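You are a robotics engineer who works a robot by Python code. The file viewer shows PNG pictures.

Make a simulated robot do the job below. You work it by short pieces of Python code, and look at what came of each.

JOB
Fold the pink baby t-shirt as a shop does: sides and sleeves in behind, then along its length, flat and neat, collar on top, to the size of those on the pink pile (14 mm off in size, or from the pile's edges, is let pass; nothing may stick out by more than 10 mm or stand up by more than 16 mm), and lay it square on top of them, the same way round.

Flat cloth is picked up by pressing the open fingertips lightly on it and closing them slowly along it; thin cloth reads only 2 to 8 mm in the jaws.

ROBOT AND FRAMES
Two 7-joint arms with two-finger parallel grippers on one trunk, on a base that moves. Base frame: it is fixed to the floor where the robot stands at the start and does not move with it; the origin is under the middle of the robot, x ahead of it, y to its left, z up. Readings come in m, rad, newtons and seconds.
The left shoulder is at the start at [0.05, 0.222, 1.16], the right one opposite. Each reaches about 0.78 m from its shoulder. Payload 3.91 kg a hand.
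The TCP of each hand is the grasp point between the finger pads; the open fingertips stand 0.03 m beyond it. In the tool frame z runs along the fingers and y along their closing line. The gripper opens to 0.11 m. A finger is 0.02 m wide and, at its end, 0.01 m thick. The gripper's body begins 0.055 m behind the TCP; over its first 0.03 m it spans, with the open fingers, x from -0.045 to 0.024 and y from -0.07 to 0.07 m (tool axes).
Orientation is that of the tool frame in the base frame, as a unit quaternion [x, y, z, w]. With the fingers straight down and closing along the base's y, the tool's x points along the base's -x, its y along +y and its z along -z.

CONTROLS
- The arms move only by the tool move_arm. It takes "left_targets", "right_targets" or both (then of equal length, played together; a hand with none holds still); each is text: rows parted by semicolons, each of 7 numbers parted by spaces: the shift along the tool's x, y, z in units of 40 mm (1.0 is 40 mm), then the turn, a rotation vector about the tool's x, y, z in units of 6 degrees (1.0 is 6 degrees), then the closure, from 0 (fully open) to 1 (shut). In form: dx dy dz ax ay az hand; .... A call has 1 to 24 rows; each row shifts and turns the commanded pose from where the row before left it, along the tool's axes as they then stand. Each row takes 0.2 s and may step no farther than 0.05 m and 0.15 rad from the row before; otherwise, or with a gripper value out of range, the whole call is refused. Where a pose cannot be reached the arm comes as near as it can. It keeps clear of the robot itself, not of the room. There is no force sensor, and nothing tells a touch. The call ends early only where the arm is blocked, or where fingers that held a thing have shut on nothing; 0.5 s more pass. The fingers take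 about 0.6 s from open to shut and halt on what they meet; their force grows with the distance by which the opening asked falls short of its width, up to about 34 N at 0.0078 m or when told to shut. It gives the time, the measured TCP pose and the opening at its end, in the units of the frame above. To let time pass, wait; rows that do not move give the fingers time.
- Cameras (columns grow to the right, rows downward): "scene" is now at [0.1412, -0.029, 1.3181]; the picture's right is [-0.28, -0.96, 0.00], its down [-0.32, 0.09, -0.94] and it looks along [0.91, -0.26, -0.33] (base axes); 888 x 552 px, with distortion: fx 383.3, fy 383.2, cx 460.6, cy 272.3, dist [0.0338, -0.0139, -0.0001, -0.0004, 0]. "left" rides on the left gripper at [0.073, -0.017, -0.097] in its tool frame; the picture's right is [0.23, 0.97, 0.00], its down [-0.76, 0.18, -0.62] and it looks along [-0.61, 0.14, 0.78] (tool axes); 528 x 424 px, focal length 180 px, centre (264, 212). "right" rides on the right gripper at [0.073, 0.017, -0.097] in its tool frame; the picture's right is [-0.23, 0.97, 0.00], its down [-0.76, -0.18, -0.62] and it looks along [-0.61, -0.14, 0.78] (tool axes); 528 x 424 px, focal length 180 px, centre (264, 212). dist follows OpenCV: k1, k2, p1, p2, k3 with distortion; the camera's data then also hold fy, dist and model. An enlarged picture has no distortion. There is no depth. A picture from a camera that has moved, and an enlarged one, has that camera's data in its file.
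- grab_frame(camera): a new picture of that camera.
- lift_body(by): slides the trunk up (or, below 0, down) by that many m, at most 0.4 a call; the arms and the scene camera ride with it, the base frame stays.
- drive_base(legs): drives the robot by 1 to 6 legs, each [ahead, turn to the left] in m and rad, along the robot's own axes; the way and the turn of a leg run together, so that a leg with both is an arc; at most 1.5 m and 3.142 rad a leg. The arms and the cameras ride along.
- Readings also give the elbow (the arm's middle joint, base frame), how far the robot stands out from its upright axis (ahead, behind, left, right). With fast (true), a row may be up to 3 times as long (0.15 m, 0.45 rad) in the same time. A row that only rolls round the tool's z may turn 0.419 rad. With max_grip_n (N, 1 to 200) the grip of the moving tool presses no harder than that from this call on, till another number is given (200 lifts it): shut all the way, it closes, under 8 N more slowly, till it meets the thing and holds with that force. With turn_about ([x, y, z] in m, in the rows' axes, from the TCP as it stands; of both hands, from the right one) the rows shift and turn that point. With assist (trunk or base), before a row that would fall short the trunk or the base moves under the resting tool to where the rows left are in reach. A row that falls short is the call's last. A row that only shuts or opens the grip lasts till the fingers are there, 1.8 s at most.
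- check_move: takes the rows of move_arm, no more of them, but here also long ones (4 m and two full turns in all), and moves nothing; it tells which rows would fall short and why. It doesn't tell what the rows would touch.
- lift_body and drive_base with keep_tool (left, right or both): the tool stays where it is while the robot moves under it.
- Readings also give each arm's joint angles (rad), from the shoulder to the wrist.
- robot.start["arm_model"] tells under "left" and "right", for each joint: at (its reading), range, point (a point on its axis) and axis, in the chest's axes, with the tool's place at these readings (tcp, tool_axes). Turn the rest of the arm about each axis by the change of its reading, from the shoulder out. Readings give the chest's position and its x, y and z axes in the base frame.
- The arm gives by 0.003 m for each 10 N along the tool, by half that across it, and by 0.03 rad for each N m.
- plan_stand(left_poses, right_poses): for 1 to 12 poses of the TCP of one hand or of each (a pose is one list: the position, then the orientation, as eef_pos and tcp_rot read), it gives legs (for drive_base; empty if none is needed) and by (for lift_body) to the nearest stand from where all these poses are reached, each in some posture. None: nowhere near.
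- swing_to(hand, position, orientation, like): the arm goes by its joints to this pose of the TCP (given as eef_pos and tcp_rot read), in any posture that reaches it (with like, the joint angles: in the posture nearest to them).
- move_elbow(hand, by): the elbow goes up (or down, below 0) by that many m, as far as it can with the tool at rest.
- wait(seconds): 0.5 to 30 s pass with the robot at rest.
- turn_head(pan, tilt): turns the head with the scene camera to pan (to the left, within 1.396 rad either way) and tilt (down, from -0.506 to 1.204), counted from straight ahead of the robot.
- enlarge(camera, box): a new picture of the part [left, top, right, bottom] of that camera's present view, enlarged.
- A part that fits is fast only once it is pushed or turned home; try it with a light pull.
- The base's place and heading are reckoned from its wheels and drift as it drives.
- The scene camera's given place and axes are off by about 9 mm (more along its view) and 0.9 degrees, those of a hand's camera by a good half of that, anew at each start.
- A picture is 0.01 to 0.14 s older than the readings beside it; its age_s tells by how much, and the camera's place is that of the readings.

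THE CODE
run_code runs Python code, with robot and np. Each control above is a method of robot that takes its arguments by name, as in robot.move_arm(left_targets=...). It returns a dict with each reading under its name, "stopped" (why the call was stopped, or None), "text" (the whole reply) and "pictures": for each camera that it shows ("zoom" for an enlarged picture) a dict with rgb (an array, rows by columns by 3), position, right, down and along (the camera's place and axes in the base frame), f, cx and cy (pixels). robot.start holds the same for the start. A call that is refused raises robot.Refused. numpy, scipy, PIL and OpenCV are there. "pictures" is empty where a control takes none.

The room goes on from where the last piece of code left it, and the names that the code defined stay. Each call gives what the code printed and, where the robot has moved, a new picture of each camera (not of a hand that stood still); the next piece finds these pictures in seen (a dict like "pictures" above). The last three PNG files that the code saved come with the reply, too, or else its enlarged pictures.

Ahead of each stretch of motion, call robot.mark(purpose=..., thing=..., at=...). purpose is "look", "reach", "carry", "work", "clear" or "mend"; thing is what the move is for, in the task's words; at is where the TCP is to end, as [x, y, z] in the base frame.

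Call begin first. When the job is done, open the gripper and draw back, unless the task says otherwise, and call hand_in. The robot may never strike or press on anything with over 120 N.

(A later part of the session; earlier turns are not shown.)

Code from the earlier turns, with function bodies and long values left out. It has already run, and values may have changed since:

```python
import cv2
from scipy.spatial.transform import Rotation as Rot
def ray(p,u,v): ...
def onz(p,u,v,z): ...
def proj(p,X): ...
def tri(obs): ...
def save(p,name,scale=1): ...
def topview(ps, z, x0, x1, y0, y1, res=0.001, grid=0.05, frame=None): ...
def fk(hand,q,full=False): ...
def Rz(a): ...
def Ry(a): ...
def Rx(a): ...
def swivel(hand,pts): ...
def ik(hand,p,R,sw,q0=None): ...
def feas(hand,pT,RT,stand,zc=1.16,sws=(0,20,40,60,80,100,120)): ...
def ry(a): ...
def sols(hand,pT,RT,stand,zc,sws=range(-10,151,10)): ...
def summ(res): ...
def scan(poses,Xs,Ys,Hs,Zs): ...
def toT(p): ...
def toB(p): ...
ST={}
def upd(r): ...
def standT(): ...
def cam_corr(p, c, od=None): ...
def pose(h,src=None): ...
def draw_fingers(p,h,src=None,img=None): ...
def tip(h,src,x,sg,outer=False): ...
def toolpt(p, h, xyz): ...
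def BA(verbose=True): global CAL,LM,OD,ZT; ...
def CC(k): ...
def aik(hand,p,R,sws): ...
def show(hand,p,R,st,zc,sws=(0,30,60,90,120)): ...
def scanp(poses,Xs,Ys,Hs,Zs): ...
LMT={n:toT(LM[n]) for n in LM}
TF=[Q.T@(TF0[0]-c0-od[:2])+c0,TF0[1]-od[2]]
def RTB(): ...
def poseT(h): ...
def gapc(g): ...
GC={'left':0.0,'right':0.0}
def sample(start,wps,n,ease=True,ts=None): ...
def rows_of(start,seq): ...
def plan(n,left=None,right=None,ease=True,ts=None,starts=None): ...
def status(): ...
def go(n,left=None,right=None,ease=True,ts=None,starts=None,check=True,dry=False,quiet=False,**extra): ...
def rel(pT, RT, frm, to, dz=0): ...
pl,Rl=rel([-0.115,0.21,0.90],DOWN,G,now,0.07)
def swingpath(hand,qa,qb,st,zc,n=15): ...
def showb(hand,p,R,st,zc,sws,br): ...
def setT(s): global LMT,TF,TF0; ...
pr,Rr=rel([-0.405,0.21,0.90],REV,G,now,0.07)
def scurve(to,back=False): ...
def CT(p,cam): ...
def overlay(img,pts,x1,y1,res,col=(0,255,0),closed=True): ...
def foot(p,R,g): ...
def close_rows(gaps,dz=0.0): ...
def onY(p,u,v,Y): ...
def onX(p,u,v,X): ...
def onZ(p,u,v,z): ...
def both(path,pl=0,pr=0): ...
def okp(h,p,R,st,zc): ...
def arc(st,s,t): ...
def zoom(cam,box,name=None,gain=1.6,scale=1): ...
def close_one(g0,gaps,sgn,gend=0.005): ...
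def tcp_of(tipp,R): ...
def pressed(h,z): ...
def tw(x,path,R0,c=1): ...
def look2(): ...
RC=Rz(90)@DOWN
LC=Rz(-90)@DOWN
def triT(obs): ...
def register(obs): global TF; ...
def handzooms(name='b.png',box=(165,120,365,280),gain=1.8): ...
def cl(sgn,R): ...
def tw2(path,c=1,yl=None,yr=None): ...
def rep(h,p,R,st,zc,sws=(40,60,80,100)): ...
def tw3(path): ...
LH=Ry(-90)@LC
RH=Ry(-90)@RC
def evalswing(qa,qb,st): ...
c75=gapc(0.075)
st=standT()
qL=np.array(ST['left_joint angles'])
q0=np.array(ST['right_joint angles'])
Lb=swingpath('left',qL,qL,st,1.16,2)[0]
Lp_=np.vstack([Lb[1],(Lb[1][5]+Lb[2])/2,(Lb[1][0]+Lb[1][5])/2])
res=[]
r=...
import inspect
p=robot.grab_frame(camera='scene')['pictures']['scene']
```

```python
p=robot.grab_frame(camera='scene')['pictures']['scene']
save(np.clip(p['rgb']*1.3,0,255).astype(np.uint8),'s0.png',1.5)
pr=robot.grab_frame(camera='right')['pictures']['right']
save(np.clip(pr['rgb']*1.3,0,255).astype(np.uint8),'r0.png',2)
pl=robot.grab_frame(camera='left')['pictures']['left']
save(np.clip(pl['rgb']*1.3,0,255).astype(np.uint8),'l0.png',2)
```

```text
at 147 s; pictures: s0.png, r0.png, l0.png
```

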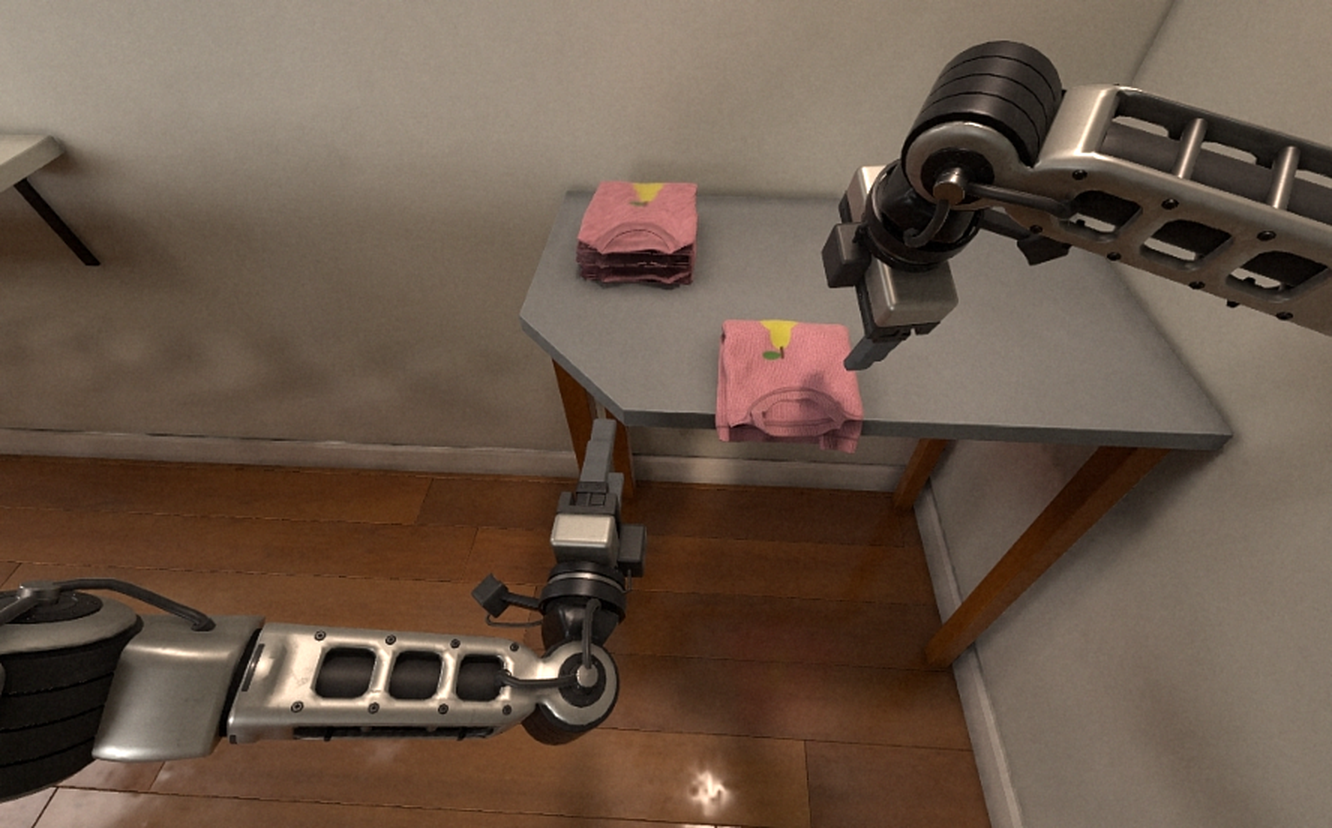

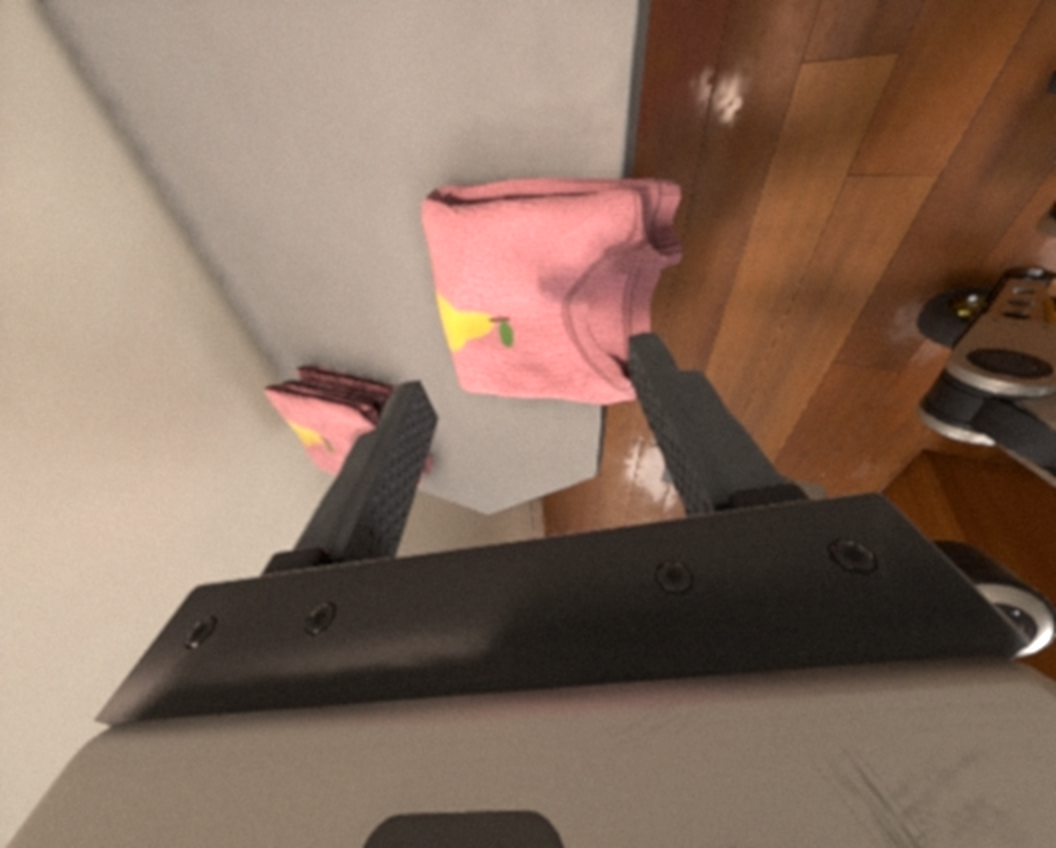

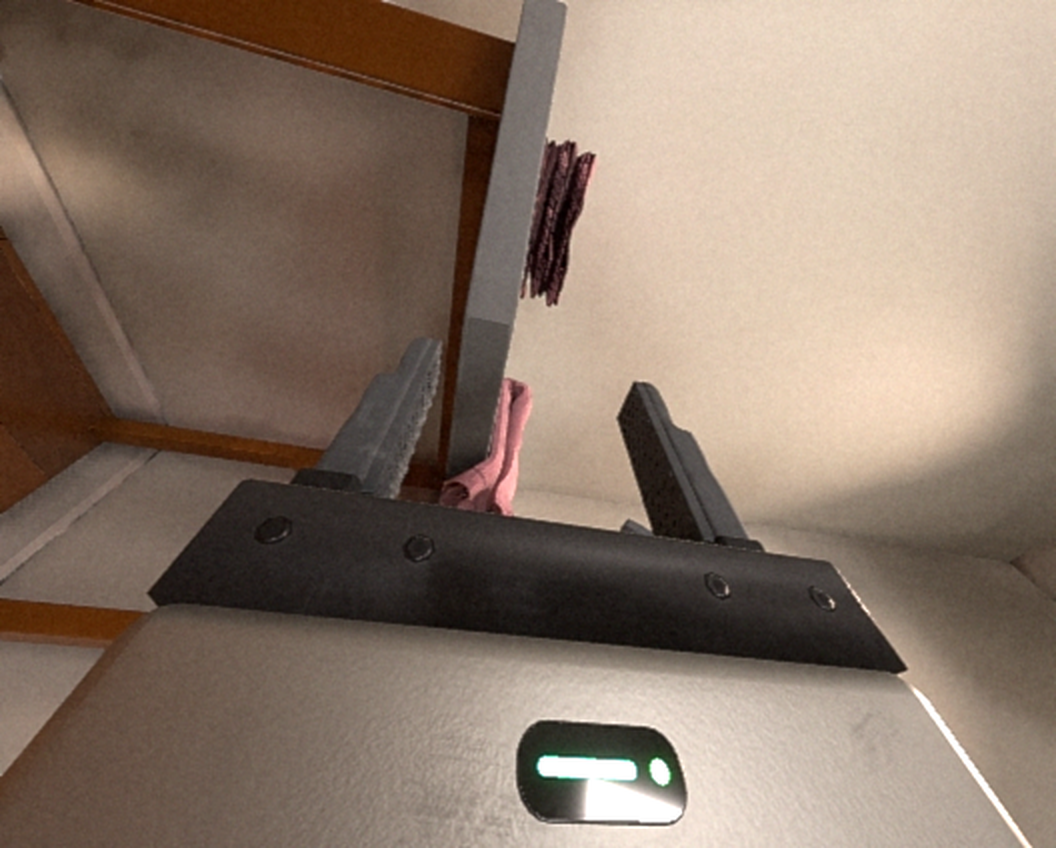

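```python
cam=CT(p,'scene')
for n in ['A','B','C','E','pcL','pcR','pbL','pbR','pleaf','psL']:
    print(n,proj(cam,toB(LMT[n]))[0].round(1))
z1=zoom('scene',(335,105,495,295),'z1.png',1.5)
z2=zoom('scene',(460,200,600,320),'z2.png',1.5)
z3=zoom('scene',(760,250,860,320),'z3.png',1.5)
for z in (z1,z2,z3):
    c=CT(z,'scene');print(z['rgb'].shape,{n:proj(c,toB(LMT[n]))[0].round(0).tolist() for n in ['A','B','C','E','pcL','pcR','pleaf']})
```

```text
A [347.9 210.3]
B [417.5 273.9]
C [824.4 289.5]
E [379.2 127.5]
pcL [402.9 169.1]
pcR [447.8 169. ]
pbL [403.8 188.2]
pbR [447.2 188.9]
pleaf [426.3 135.5]
psL [386.  158.8]
(549, 888, 3) {'A': [249.0, 304.0], 'B': [450.0, 488.0], 'C': [1615.0, 533.0], 'E': [341.0, 65.0], 'pcL': [409.0, 184.0], 'pcR': [539.0, 184.0], 'pleaf': [476.0, 88.0]}
(549, 888, 3) {'A': [-387.0, 48.0], 'B': [-70.0, 338.0], 'C': [1764.0, 408.0], 'E': [-243.0, -329.0], 'pcL': [-136.0, -140.0], 'pcR': [69.0, -141.0], 'pleaf': [-29.0, -293.0]}
(549, 888, 3) {'A': [-3183.0, -316.0], 'B': [-2633.0, 187.0], 'C': [555.0, 310.0], 'E': [-2933.0, -971.0], 'pcL': [-2747.0, -644.0], 'pcR': [-2391.0, -645.0], 'pleaf': [-2561.0, -909.0]}
at 147 s; pictures: z1.png, z2.png, z3.png
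```

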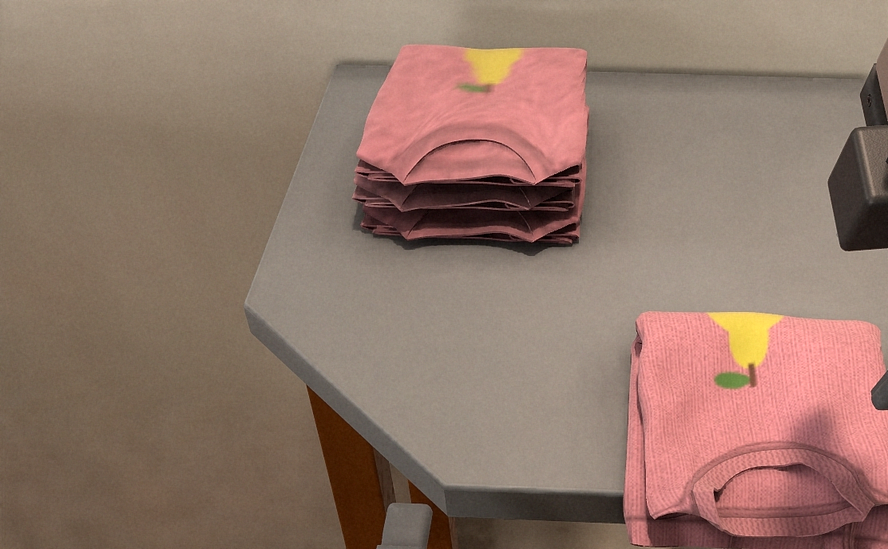

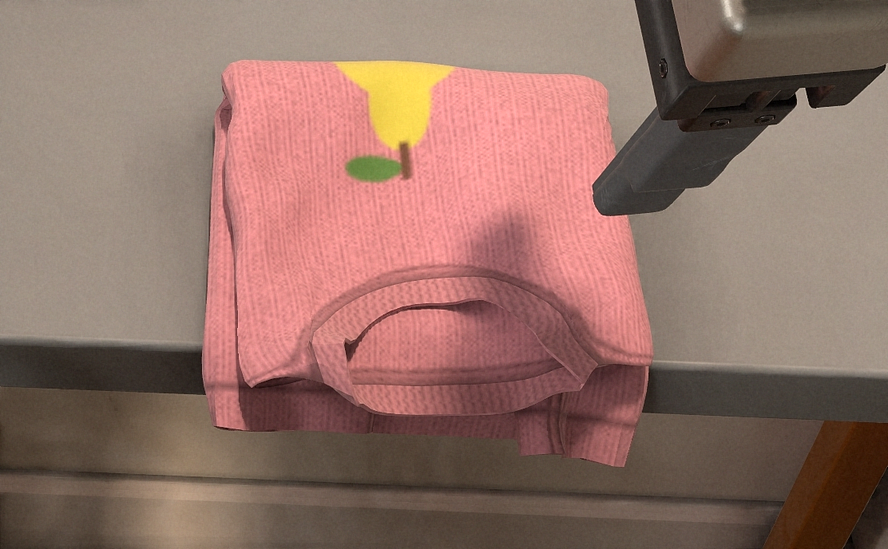

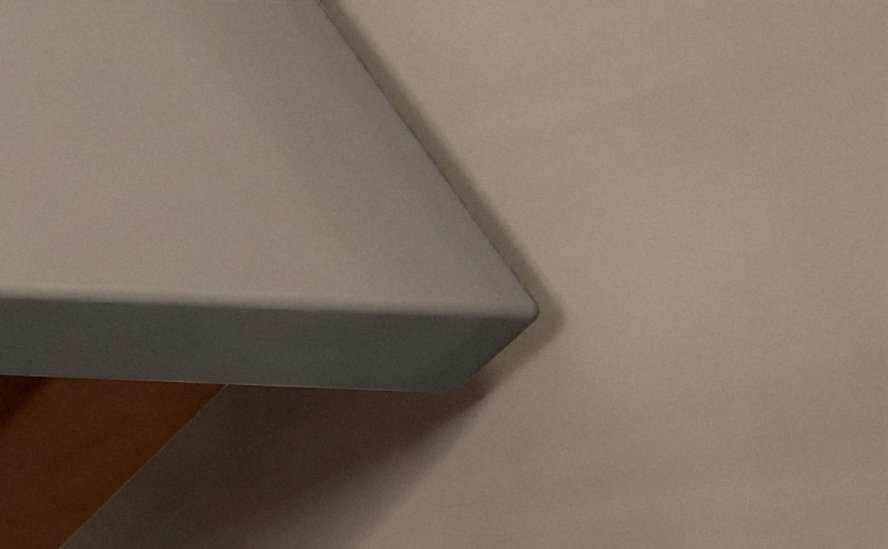

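```python
c1=CT(z1,'scene');c3=CT(z3,'scene')
register([(c1,'A',245,304),(c1,'B',446,488),(c3,'C',541,311),(c1,'E',337,65),(c1,'pcL',404,184),(c1,'pcR',535,184),(c1,'pleaf',472,88)])
status()
print(Lp_.round(3))
qa=np.array(ST['right_joints']) if 'right_joints' in ST else None
print([k for k in ST.keys()])
```

```text
shift [-0.0028  0.0004 -0.0001] rms px 0.3869399037846403
stand [-0.996  0.533  5.572] zc 1.1605 out [0.57, 0.29, 0.39, 0.48] t 146.8
left [-0.5499  0.6319  0.8095] z [ 1.     0.006 -0.001] y [ 0.001 -0.004  1.   ] gap 0.0758 E [-0.791  0.877  0.952] sw 76 [ 0.754  0.405 -1.847  1.593 -0.927 -1.442  0.463]
right [-0.4704  0.4177  0.9601] z [ 0.409  0.07  -0.91 ] y [-0.896 -0.16  -0.415] gap 0.0762 E [-0.684  0.152  1.102] sw 78 [ 1.293  0.747 -1.307  1.834 -2.105  1.45   2.541]
[[-0.52   0.634  0.868]
 [-0.521  0.635  0.748]
 [-0.62   0.634  0.878]
 [-0.621  0.634  0.738]
 [-0.651  0.734  0.809]
 [-0.741  0.633  0.809]
 [-0.766  0.756  0.88 ]
 [-0.63   0.634  0.838]]
['stopped', 'clock', 'left_eef_pos', 'left_tcp_rot', 'left_finger_gap', 'left_joint angles', 'left_elbow', 'right_eef_pos', 'right_tcp_rot', 'right_finger_gap', 'right_joint angles', 'right_elbow', 'trunk travel left (down, up)', 'robot x, y, heading', 'stands out', 'chest position', 'chest axes', 'head pan, tilt', 'cut short', "left joints allow a turn about the tool's z of", "right joints allow a turn about the tool's z of"]
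at 147 s; pictures: none, as the robot has not moved
```

```python
qa=np.array(ST['right_joint angles']);st=standT()
Lp_=Lp_-np.array([0,0.003,0])
res=[]
for X in (-0.56,-0.53,-0.50,-0.47):
  for Y in (0.28,0.32,0.36,0.39):
    for Z in (0.86,0.89,0.92,0.95):
      for pit in (88,75):
        R=Ry(-pit)@RC
        for sw,q,E,mg,D in sols('right',(X,Y,Z),R,st,1.16,range(35,91,10)):
            if not(q[5]<0 and q[1]<1.5):continue
            e=evalswing(qa,q,st)
            if e[0]>0.07 and e[1]<0.19 and e[2]>0.865 and e[3]>0.115:
                res.append((round(np.linalg.norm(np.array([X,Y,Z])-[-0.55,0.39,0.80]),3),X,Y,Z,pit,sw,e,q.round(2)))
res.sort(key=lambda r:r[0])
for r in res[:25]:print(r)
```

```text
(np.float64(0.158), -0.5, 0.39, 0.95, 88, 75, (np.float64(0.08), np.float64(0.189), np.float64(0.889), np.float64(0.116), np.float64(0.29)), array([ 0.7 ,  0.87, -1.37,  2.13, -0.71, -1.34,  0.11]))
(np.float64(0.161), -0.5, 0.36, 0.95, 88, 55, (np.float64(0.081), np.float64(0.183), np.float64(0.889), np.float64(0.123), np.float64(0.26)), array([ 0.17,  0.78, -0.74,  2.15, -0.79, -1.01, -0.14]))
(np.float64(0.17), -0.47, 0.39, 0.95, 88, 65, (np.float64(0.085), np.float64(0.184), np.float64(0.889), np.float64(0.131), np.float64(0.29)), array([ 0.53,  0.79, -1.09,  2.03, -0.72, -1.17, -0.01]))
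(np.float64(0.17), -0.47, 0.39, 0.95, 88, 75, (np.float64(0.084), np.float64(0.181), np.float64(0.889), np.float64(0.123), np.float64(0.29)), array([ 0.73,  0.84, -1.34,  2.03, -0.67, -1.26,  0.12]))
(np.float64(0.17), -0.47, 0.39, 0.95, 88, 85, (np.float64(0.084), np.float64(0.182), np.float64(0.889), np.float64(0.123), np.float64(0.29)), array([ 0.95,  0.85, -1.6 ,  2.03, -0.62, -1.36,  0.24]))
(np.float64(0.173), -0.5, 0.32, 0.95, 88, 45, (np.float64(0.079), np.float64(0.187), np.float64(0.889), np.float64(0.141), np.float64(0.22)), array([-0.1 ,  0.66, -0.35,  2.16, -0.73, -0.74, -0.32]))
(np.float64(0.173), -0.47, 0.36, 0.95, 88, 55, (np.float64(0.089), np.float64(0.178), np.float64(0.889), np.float64(0.132), np.float64(0.26)), array([ 0.25,  0.75, -0.74,  2.06, -0.74, -0.97, -0.14]))
(np.float64(0.184), -0.47, 0.32, 0.95, 88, 45, (np.float64(0.089), np.float64(0.18), np.float64(0.889), np.float64(0.147), np.float64(0.22)), array([ 0.01,  0.64, -0.38,  2.07, -0.69, -0.72, -0.33]))
(np.float64(0.184), -0.47, 0.32, 0.95, 88, 55, (np.float64(0.095), np.float64(0.163), np.float64(0.889), np.float64(0.12), np.float64(0.22)), array([ 0.1 ,  0.78, -0.53,  2.07, -0.72, -0.82, -0.17]))
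(np.float64(0.187), -0.53, 0.28, 0.95, 88, 45, (np.float64(0.075), np.float64(0.189), np.float64(0.889), np.float64(0.142), np.float64(0.18)), array([-0.34,  0.61, -0.1 ,  2.24, -0.68, -0.58, -0.39]))
(np.float64(0.193), -0.5, 0.28, 0.95, 88, 45, (np.float64(0.085), np.float64(0.18), np.float64(0.889), np.float64(0.141), np.float64(0.18)), array([-0.21,  0.63, -0.15,  2.15, -0.63, -0.59, -0.4 ]))
(np.float64(0.202), -0.47, 0.28, 0.95, 88, 45, (np.float64(0.095), np.float64(0.172), np.float64(0.889), np.float64(0.143), np.float64(0.18)), array([-0.09,  0.64, -0.2 ,  2.06, -0.59, -0.58, -0.41]))
at 147 s; pictures: none, as the robot has not moved
```

```python
pT=np.array([-0.485,0.36,0.95]);R=Ry(-88)@RC
s=[r for r in sols('right',pT,R,st,1.16,[55]) if r[1][5]<0 and r[1][1]<1.5]
q=s[0][1];print(q.round(2),evalswing(qa,q,st))
robot.mark(purpose='reach',thing='pink baby t-shirt',at=[float(v) for v in toB((-0.4925,0.394,0.80))])
try:
    r=upd(robot.swing_to(hand='right',position=[float(v) for v in toB(pT)],orientation=[float(v) for v in Rot.from_matrix(RTB()@R).as_quat()],like=[float(v) for v in q]))
    print(r['stopped']);status()
except robot.Refused as e: print('refused',e)
```

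```text
[ 0.21  0.76 -0.74  2.1  -0.77 -0.99 -0.14] (np.float64(0.086), np.float64(0.181), np.float64(0.889), np.float64(0.127), np.float64(0.26))
None
stand [-0.996  0.533  5.572] zc 1.1598 out [0.52, 0.29, 0.39, 0.49] t 150.4
left [-0.5498  0.6322  0.8097] z [ 1.     0.007 -0.003] y [ 0.004 -0.005  1.   ] gap 0.0758 E [-0.79   0.878  0.952] sw 76 [ 0.756  0.407 -1.845  1.6   -0.923 -1.442  0.459]
right [-0.4851  0.3599  0.9493] z [ 0.999 -0.    -0.036] y [-0.036 -0.    -0.999] gap 0.0762 E [-0.849  0.131  0.939] sw 54 [ 0.187  0.749 -0.71   2.103 -0.77  -0.972 -0.157]
at 150 s; pictures: scene, right
```

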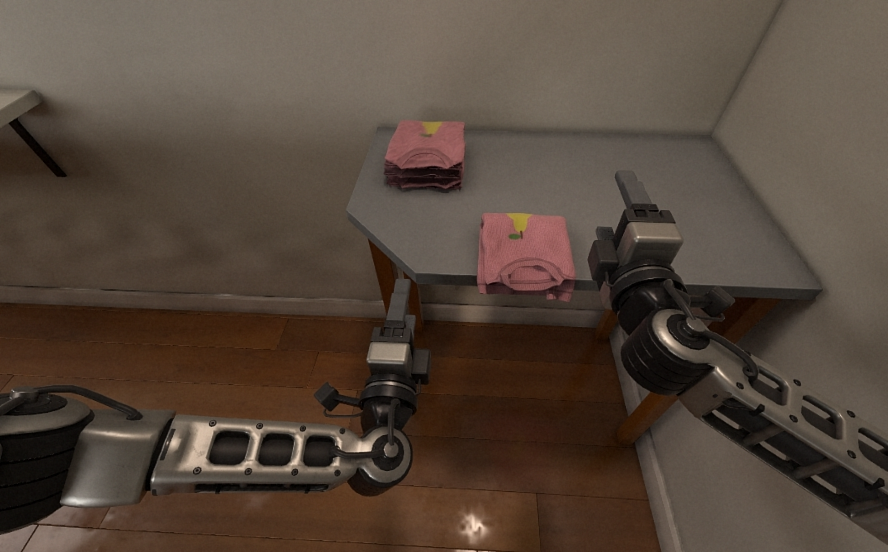

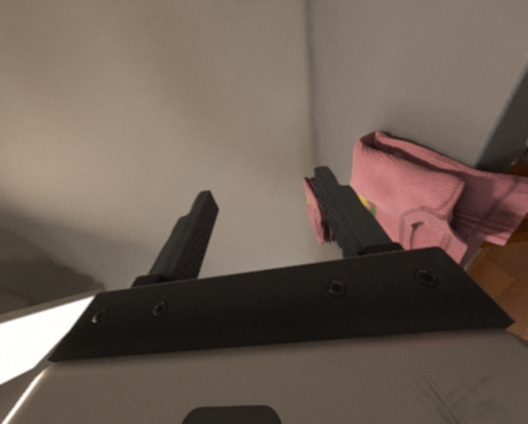

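```python
GC['right']=GC['right']
st=standT()
def nb(h,p,R,st,zc=1.16): return [r for r in sols(h,p,R,st,zc) if r[1][5]<0 and r[1][1]<1.5]
print('pick')
for X,Z,pit in((-0.545,0.80,90),(-0.492,0.807,90),(-0.45,0.90,65),(-0.38,0.99,50),(-0.36,1.04,50)):
    print(X,Z,pit,summ(nb('left',(X,0.510,Z),Ry(-pit)@LC,st)),summ(nb('right',(X,0.40,Z),Ry(-pit)@RC,st)))
for S in (st,(-0.85,0.58,8),(-0.80,0.60,5),(-0.75,0.62,0),(-0.80,0.58,15),(-0.72,0.60,10)):
  print('place',np.round(S,3))
  for X,Z,pit in((-0.10,1.04,50),(-0.10,1.0,50),(-0.18,0.95,60),(-0.235,0.885,70)):
    print('  ',X,Z,pit,summ(nb('left',(X,0.698,Z),Ry(-pit)@LC,S)),summ(nb('right',(X,0.588,Z),Ry(-pit)@RC,S)))
go(12,left=[((-0.548,0.57,0.805),LH,GC['left']),((-0.54,0.511,0.799),LH,GC['left'])],right=[((-0.538,0.378,0.895),RH,GC['right']),((-0.54,0.399,0.799),RH,GC['right'])],dry=True)
```

```text
pick
-0.545 0.8 90 0..110 D0.50 -10..120 D0.42
-0.492 0.807 90 20..120 D0.52 -10..130 D0.44
-0.45 0.9 65 20..140 D0.46 -10..130 D0.36
-0.38 0.99 50 20..150 D0.51 -10..130 D0.41
-0.36 1.04 50 20..150 D0.53 -10..130 D0.43
place [-0.996  0.533  5.572]
   -0.1 1.04 50 -- --
   -0.1 1.0 50 -- --
   -0.18 0.95 60 -- --
   -0.235 0.885 70 -- --
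place [-0.85  0.58  8.  ]
   -0.1 1.04 50 -- -10..140 D0.57
   -0.1 1.0 50 -- -10..140 D0.57
   -0.18 0.95 60 -10..140 D0.51 -10..140 D0.49
   -0.235 0.885 70 10..140 D0.48 10..140 D0.47
place [-0.8  0.6  5. ]
   -0.1 1.04 50 -10..150 D0.54 -10..140 D0.53
   -0.1 1.0 50 -10..140 D0.54 -10..140 D0.53
   -0.18 0.95 60 -10..140 D0.46 -10..140 D0.45
   -0.235 0.885 70 0..130 D0.43 0..130 D0.43
place [-0.75  0.62  0.  ]
   -0.1 1.04 50 -10..140 D0.48 0..150 D0.49
   -0.1 1.0 50 -10..140 D0.48 0..150 D0.49
   -0.18 0.95 60 0..140 D0.40 10..140 D0.42
   -0.235 0.885 70 0..130 D0.38 0..130 D0.40
place [-0.8   0.58 15.  ]
   -0.1 1.04 50 20..150 D0.57 -10..140 D0.50
   -0.1 1.0 50 20..140 D0.58 -10..140 D0.50
   -0.18 0.95 60 0..140 D0.49 -10..140 D0.42
   -0.235 0.885 70 10..140 D0.46 0..130 D0.41
place [-0.72  0.6  10.  ]
   -0.1 1.04 50 0..150 D0.48 -10..140 D0.43
   -0.1 1.0 50 0..150 D0.48 -10..140 D0.44
   -0.18 0.95 60 10..140 D0.40 0..140 D0.37
   -0.235 0.885 70 0..130 D0.39 -10..130 D0.36
CHECK: every row is in reach
at 150 s; pictures: scene
```

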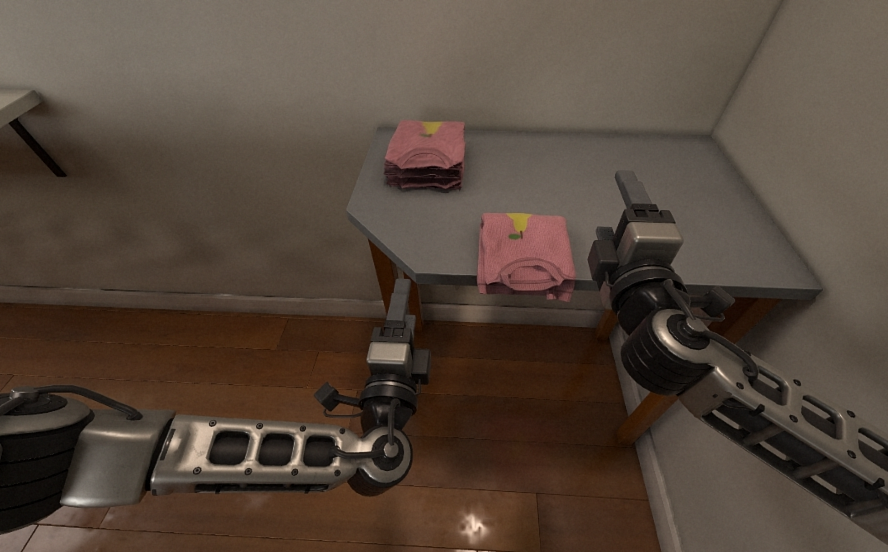

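```python
zs=zoom('scene',(460,200,600,320),'z2.png',1.5)
zr=zoom('right',(330,110,528,290),'z3.png',1.5)
cs=CT(zs,'scene');cr=CT(zr,'right')
save(topview([cs],0.815,-0.53,-0.30,0.34,0.57,res=0.0003,grid=0.02,frame=TF),'t.png')
for P in [(-0.458,0.30,0.7995),(-0.458,0.36,0.7995),(-0.475,0.383,0.815),(-0.489,0.384,0.78)]:
    print(P,proj(cr,toB(P))[0].round(0),proj(cs,toB(P))[0].round(0))
```

```text
(-0.458, 0.3, 0.7995) [ 596. -246.] [870. 370.]
(-0.458, 0.36, 0.7995) [430.  73.] [694. 363.]
(-0.475, 0.383, 0.815) [387. 188.] [643. 369.]
(-0.489, 0.384, 0.78) [595. 190.] [624. 466.]
at 150 s; pictures: z2.png, z3.png, t.png
```

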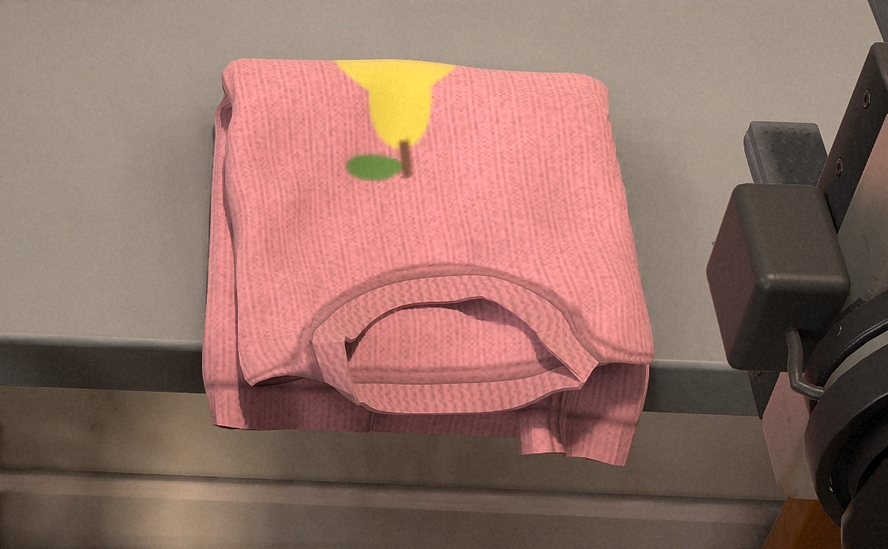

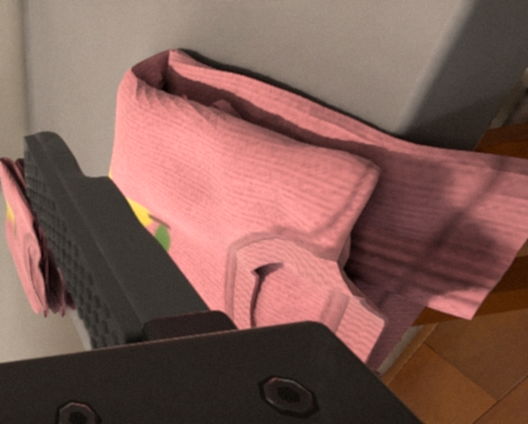

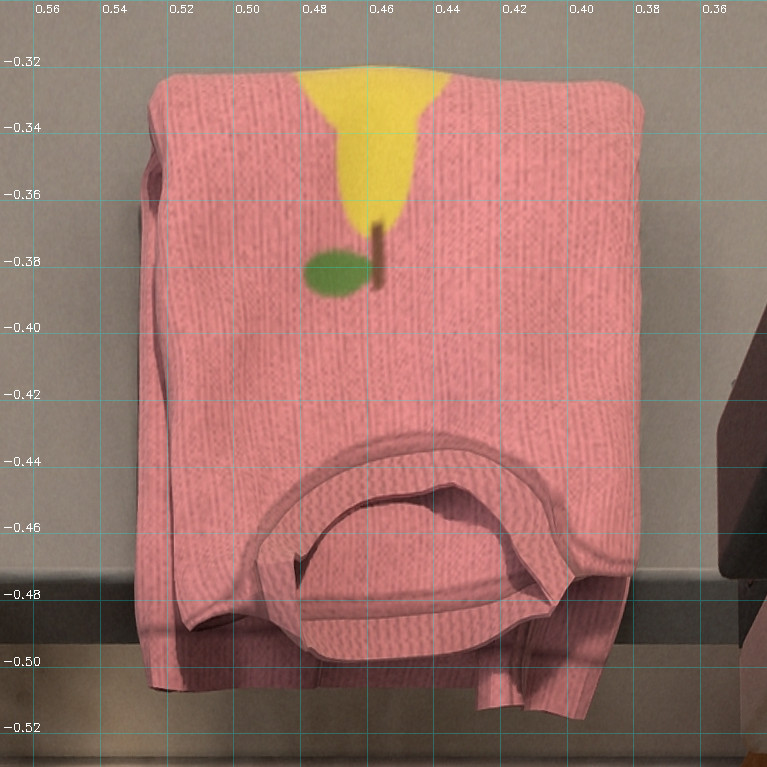

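```python
print(triT([(cs,652,364),(cr,378,170)]),triT([(cs,521,454),(cr,472,318)]),triT([(cs,584,388),(cr,340,268)]))
robot.mark(purpose='reach',thing='pink baby t-shirt',at=[float(v) for v in toB((-0.4925,0.402,0.80))])
r=go(12,left=[((-0.545,0.57,0.804),LH,GC['left']),((-0.535,0.511,0.799),LH,GC['left'])],right=[((-0.536,0.378,0.895),RH,GC['right']),((-0.535,0.402,0.799),RH,GC['right'])])
zl,zr=handzooms('b.png',box=(165,130,365,290),gain=1.5)
```

```text
(array([-0.4714,  0.3796,  0.8147]), array([0.0008, 0.0008])) (array([-0.4953,  0.4217,  0.7929]), array([0.0004, 0.0004])) (array([-0.4849,  0.4051,  0.8219]), array([0.004, 0.004]))
["left joints allow a turn about the tool's z of: [3.84, -2.618]", "right joints allow a turn about the tool's z of: [2.618, -3.316]"]
stand [-0.996  0.533  5.572] zc 1.1603 out [0.49, 0.29, 0.29, 0.43] t 153.3
left [-0.5354  0.5111  0.7996] z [ 1.    -0.     0.008] y [-0.008  0.003  1.   ] gap 0.0758 E [-0.782  0.763  0.928] sw 63 [ 0.691  0.017 -1.794  1.229 -0.902 -1.421  0.424]
right [-0.5351  0.4026  0.7996] z [ 1.     0.    -0.003] y [-0.003  0.001 -1.   ] gap 0.0762 E [-0.892  0.187  0.894] sw 40 [ 0.024  0.513 -0.873  1.681 -1.405 -0.958  0.325]
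at 153 s; pictures: scene, right, left, b.png
```

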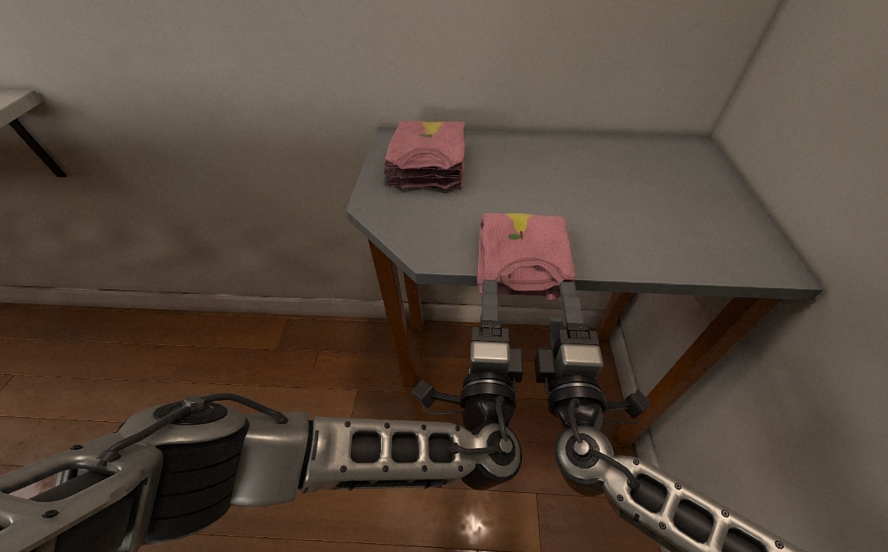

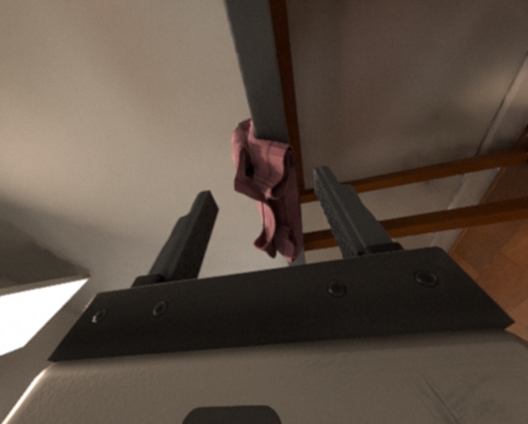

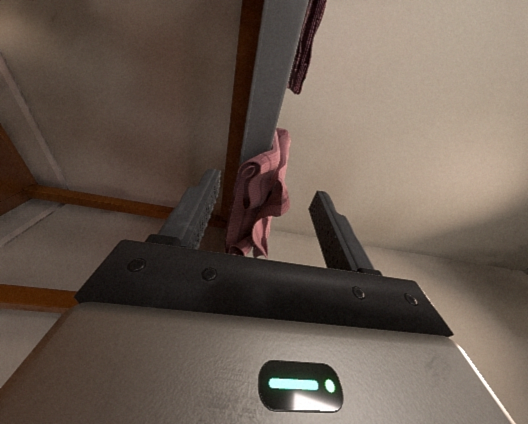

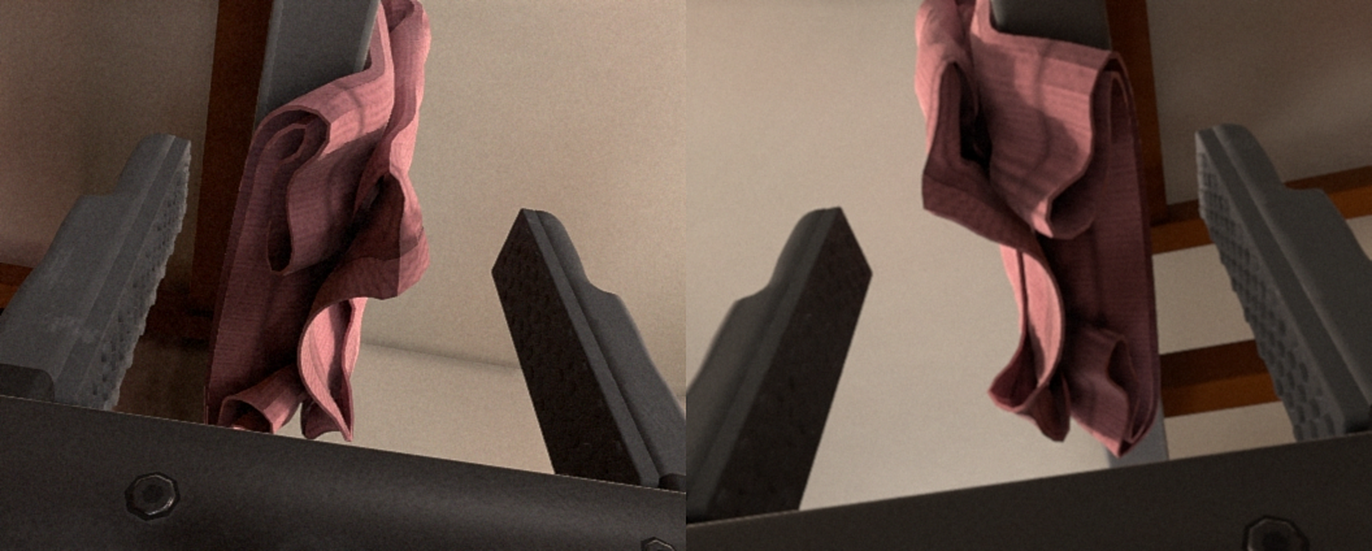

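```python
zs=zoom('scene',(460,240,600,327),None,1.5);cs=CT(zs,'scene')
im=np.clip(zs['rgb']*1.5,0,255).astype(np.uint8).copy()
for h in('left','right'):
    p,R=poseT(h)
    for dy in(-0.01,0.01):
        for dz in(0.038,0.048):
            u=proj(cs,toB(p+R[:,2]*0.03+[0,dy,dz]))[0];cv2.circle(im,tuple(int(round(v)) for v in u),2,(0,255,0),-1)
for Y in np.arange(0.34,0.58,0.02):
    for Z in (0.7995,0.7815):
        u=proj(cs,toB((-0.458,Y,Z)))[0];cv2.circle(im,tuple(int(round(v)) for v in u),2,(0,255,255),-1)
save(im,'z2.png',1.5)
ims=[]
for z,h in((zoom('left',(165,60,365,220)),'left'),(zoom('right',(165,60,365,220)),'right')):
    c=CT(z,h);im=np.clip(z['rgb']*1.5,0,255).astype(np.uint8).copy()
    for Y in np.arange(0.28,0.64,0.02):
        for Z in (0.7995,0.7815):
            u=proj(c,toB((-0.458,Y,Z)))[0];cv2.circle(im,tuple(int(round(v)) for v in u),2,(0,255,255),-1)
    ims.append(im)
save(np.hstack(ims),'b.png',1.3)
cl=CT(zl,'left');cr=CT(zr,'right')
for nm,a,b in(('hemL',(262,125),(1135-686,455)),('hemR',(215,425),(1130-686,65))):
    print(nm,triT([(cl,a[0]/1.3,a[1]/1.3),(cr,b[0]/1.3,b[1]/1.3)]))
```

```text
hemL (array([-0.4904,  0.5199,  0.7804]), array([0.0058, 0.0058]))
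hemR (array([-0.4782,  0.3885,  0.7723]), array([0.0026, 0.0026]))
at 153 s; pictures: z2.png, b.png
```

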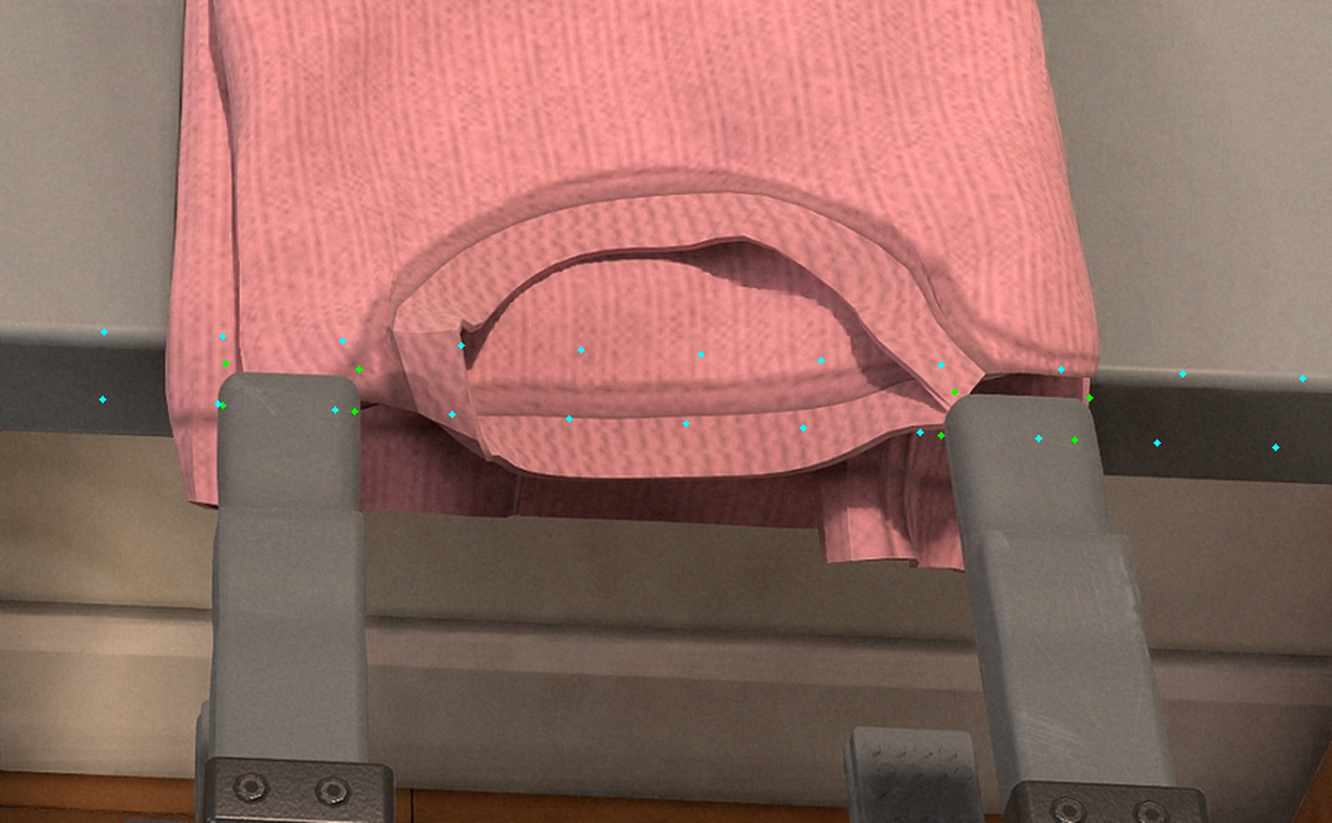

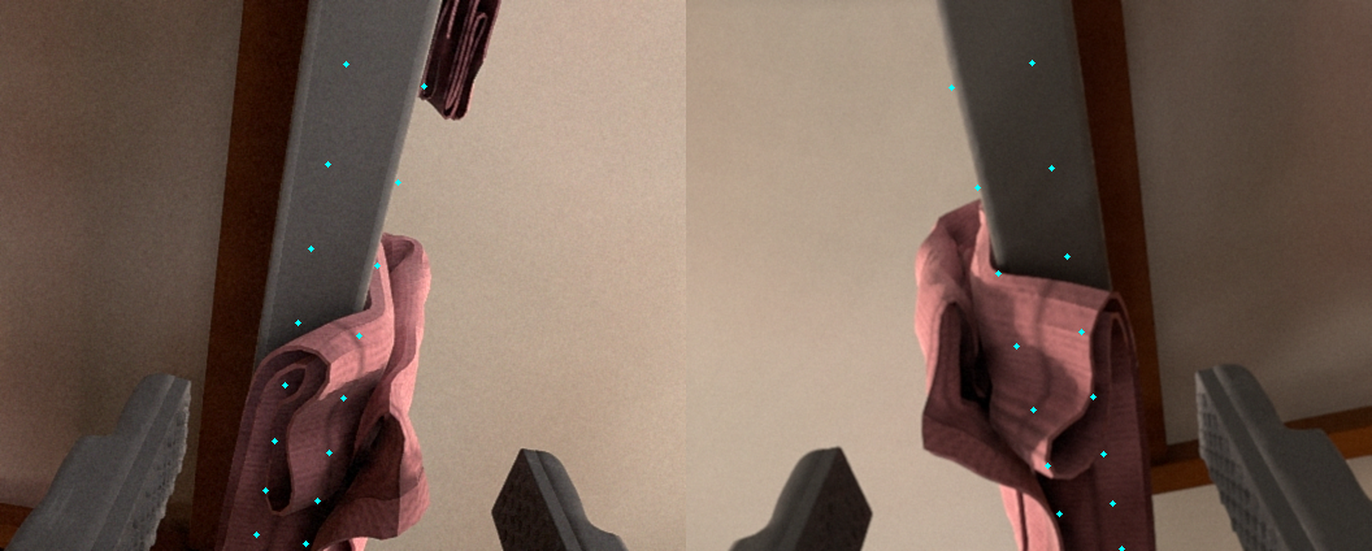

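```python
def fromPt(h,X,Z,g,th=0,Y=None):
    R=Ry(-(90-th))@(LC if h=='left' else RC)
    f=R[:,2];up=np.array([np.sin(np.radians(th)),0,np.cos(np.radians(th))])
    Y=Y if Y is not None else {'left':0.511,'right':0.402}[h]
    return (np.array([X,Y,Z])-0.03*f+g/2*up,R,gapc(g))
print(fromPt('left',-0.462,0.762,0.076,15), gapc(0.076),GC)
W=[(-0.468,0.760,0.076),(-0.4625,0.770,0.070),(-0.470,0.784,0.060),(-0.475,0.797,0.052),(-0.472,0.804,0.048),(-0.462,0.805,0.046)]
kw,seqs=plan(16,left=[fromPt('left',*w) for w in W],right=[fromPt('right',*w) for w in W],ts=[0.3,0.42,0.56,0.70,0.82,1.0],ease=False)
for p,R,c in seqs['left']:
    g=0.11*(1-c);print((p+0.03*R[:,2]-[0,0,g/2]).round(4),round(g,4))
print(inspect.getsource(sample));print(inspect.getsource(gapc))
```

```text
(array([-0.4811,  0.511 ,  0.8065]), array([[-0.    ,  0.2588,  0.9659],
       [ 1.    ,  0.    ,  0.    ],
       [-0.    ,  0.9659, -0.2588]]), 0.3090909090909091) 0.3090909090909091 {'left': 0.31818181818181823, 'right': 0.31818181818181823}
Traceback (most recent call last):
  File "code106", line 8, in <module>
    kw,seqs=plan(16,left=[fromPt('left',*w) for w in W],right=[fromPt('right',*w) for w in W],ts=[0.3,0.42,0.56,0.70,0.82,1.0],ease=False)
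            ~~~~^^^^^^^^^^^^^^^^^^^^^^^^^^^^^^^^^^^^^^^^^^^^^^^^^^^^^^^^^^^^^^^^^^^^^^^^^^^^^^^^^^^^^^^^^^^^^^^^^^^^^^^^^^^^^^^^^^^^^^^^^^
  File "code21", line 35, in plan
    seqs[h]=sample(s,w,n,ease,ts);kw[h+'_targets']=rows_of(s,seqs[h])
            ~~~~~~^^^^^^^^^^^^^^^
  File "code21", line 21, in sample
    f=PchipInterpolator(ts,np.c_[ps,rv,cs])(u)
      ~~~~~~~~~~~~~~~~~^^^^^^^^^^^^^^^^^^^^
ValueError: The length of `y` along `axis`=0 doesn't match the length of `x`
at 153 s; pictures: none, as the robot has not moved
```

```python
ts=[0,0.3,0.42,0.56,0.70,0.82,1.0]
kw,seqs=plan(14,left=[fromPt('left',*w) for w in W],right=[fromPt('right',*w) for w in W],ts=ts,ease=False)
P=np.array([np.r_[p+0.03*R[:,2]-[0,0,0.11*(1-c)/2],0.11*(1-c)] for p,R,c in seqs['left']]);print(P.round(4))
assert P[:,0].max()<-0.4615
robot.mark(purpose='reach',thing='pink baby t-shirt',at=[float(v) for v in toB(fromPt('right',*W[-1])[0])])
r=go(14,left=[fromPt('left',*w) for w in W],right=[fromPt('right',*w) for w in W],ts=ts,ease=False)
zl,zr=handzooms('b.png',box=(185,130,345,258),gain=1.6)
zs=zoom('scene',(460,200,600,320),'z2.png',1.5)
```

```text
[[-0.4933  0.5111  0.7611  0.0756]
 [-0.4832  0.511   0.7604  0.0759]
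 [-0.475   0.511   0.7601  0.076 ]
 [-0.4689  0.511   0.76    0.076 ]
 [-0.4645  0.511   0.7634  0.074 ]
 [-0.4626  0.511   0.7708  0.0695]
 [-0.4662  0.511   0.7779  0.0643]
 [-0.4705  0.511   0.7851  0.0593]
 [-0.4738  0.511   0.7922  0.0549]
 [-0.4749  0.511   0.7981  0.0514]
 [-0.4732  0.511   0.803   0.0488]
 [-0.4706  0.511   0.8043  0.0474]
 [-0.4668  0.511   0.8048  0.0464]
 [-0.462   0.511   0.805   0.046 ]]
["left joints allow a turn about the tool's z of: [3.84, -2.793]", "right joints allow a turn about the tool's z of: [2.793, -3.491]"]
stand [-0.996  0.533  5.572] zc 1.1599 out [0.53, 0.29, 0.29, 0.43] t 156.6
left [-0.4921  0.511   0.8278] z [ 1.    -0.009 -0.002] y [0.002 0.005 1.   ] gap 0.0459 E [-0.76   0.764  0.947] sw 67 [ 0.784  0.014 -1.745  1.222 -0.822 -1.335  0.389]
right [-0.492   0.4015  0.828 ] z [ 1.    -0.     0.004] y [ 0.004  0.002 -1.   ] gap 0.0456 E [-0.866  0.19   0.897] sw 43 [ 0.124  0.51  -0.834  1.681 -1.285 -0.897  0.236]
at 157 s; pictures: scene, right, left, b.png, z2.png
```

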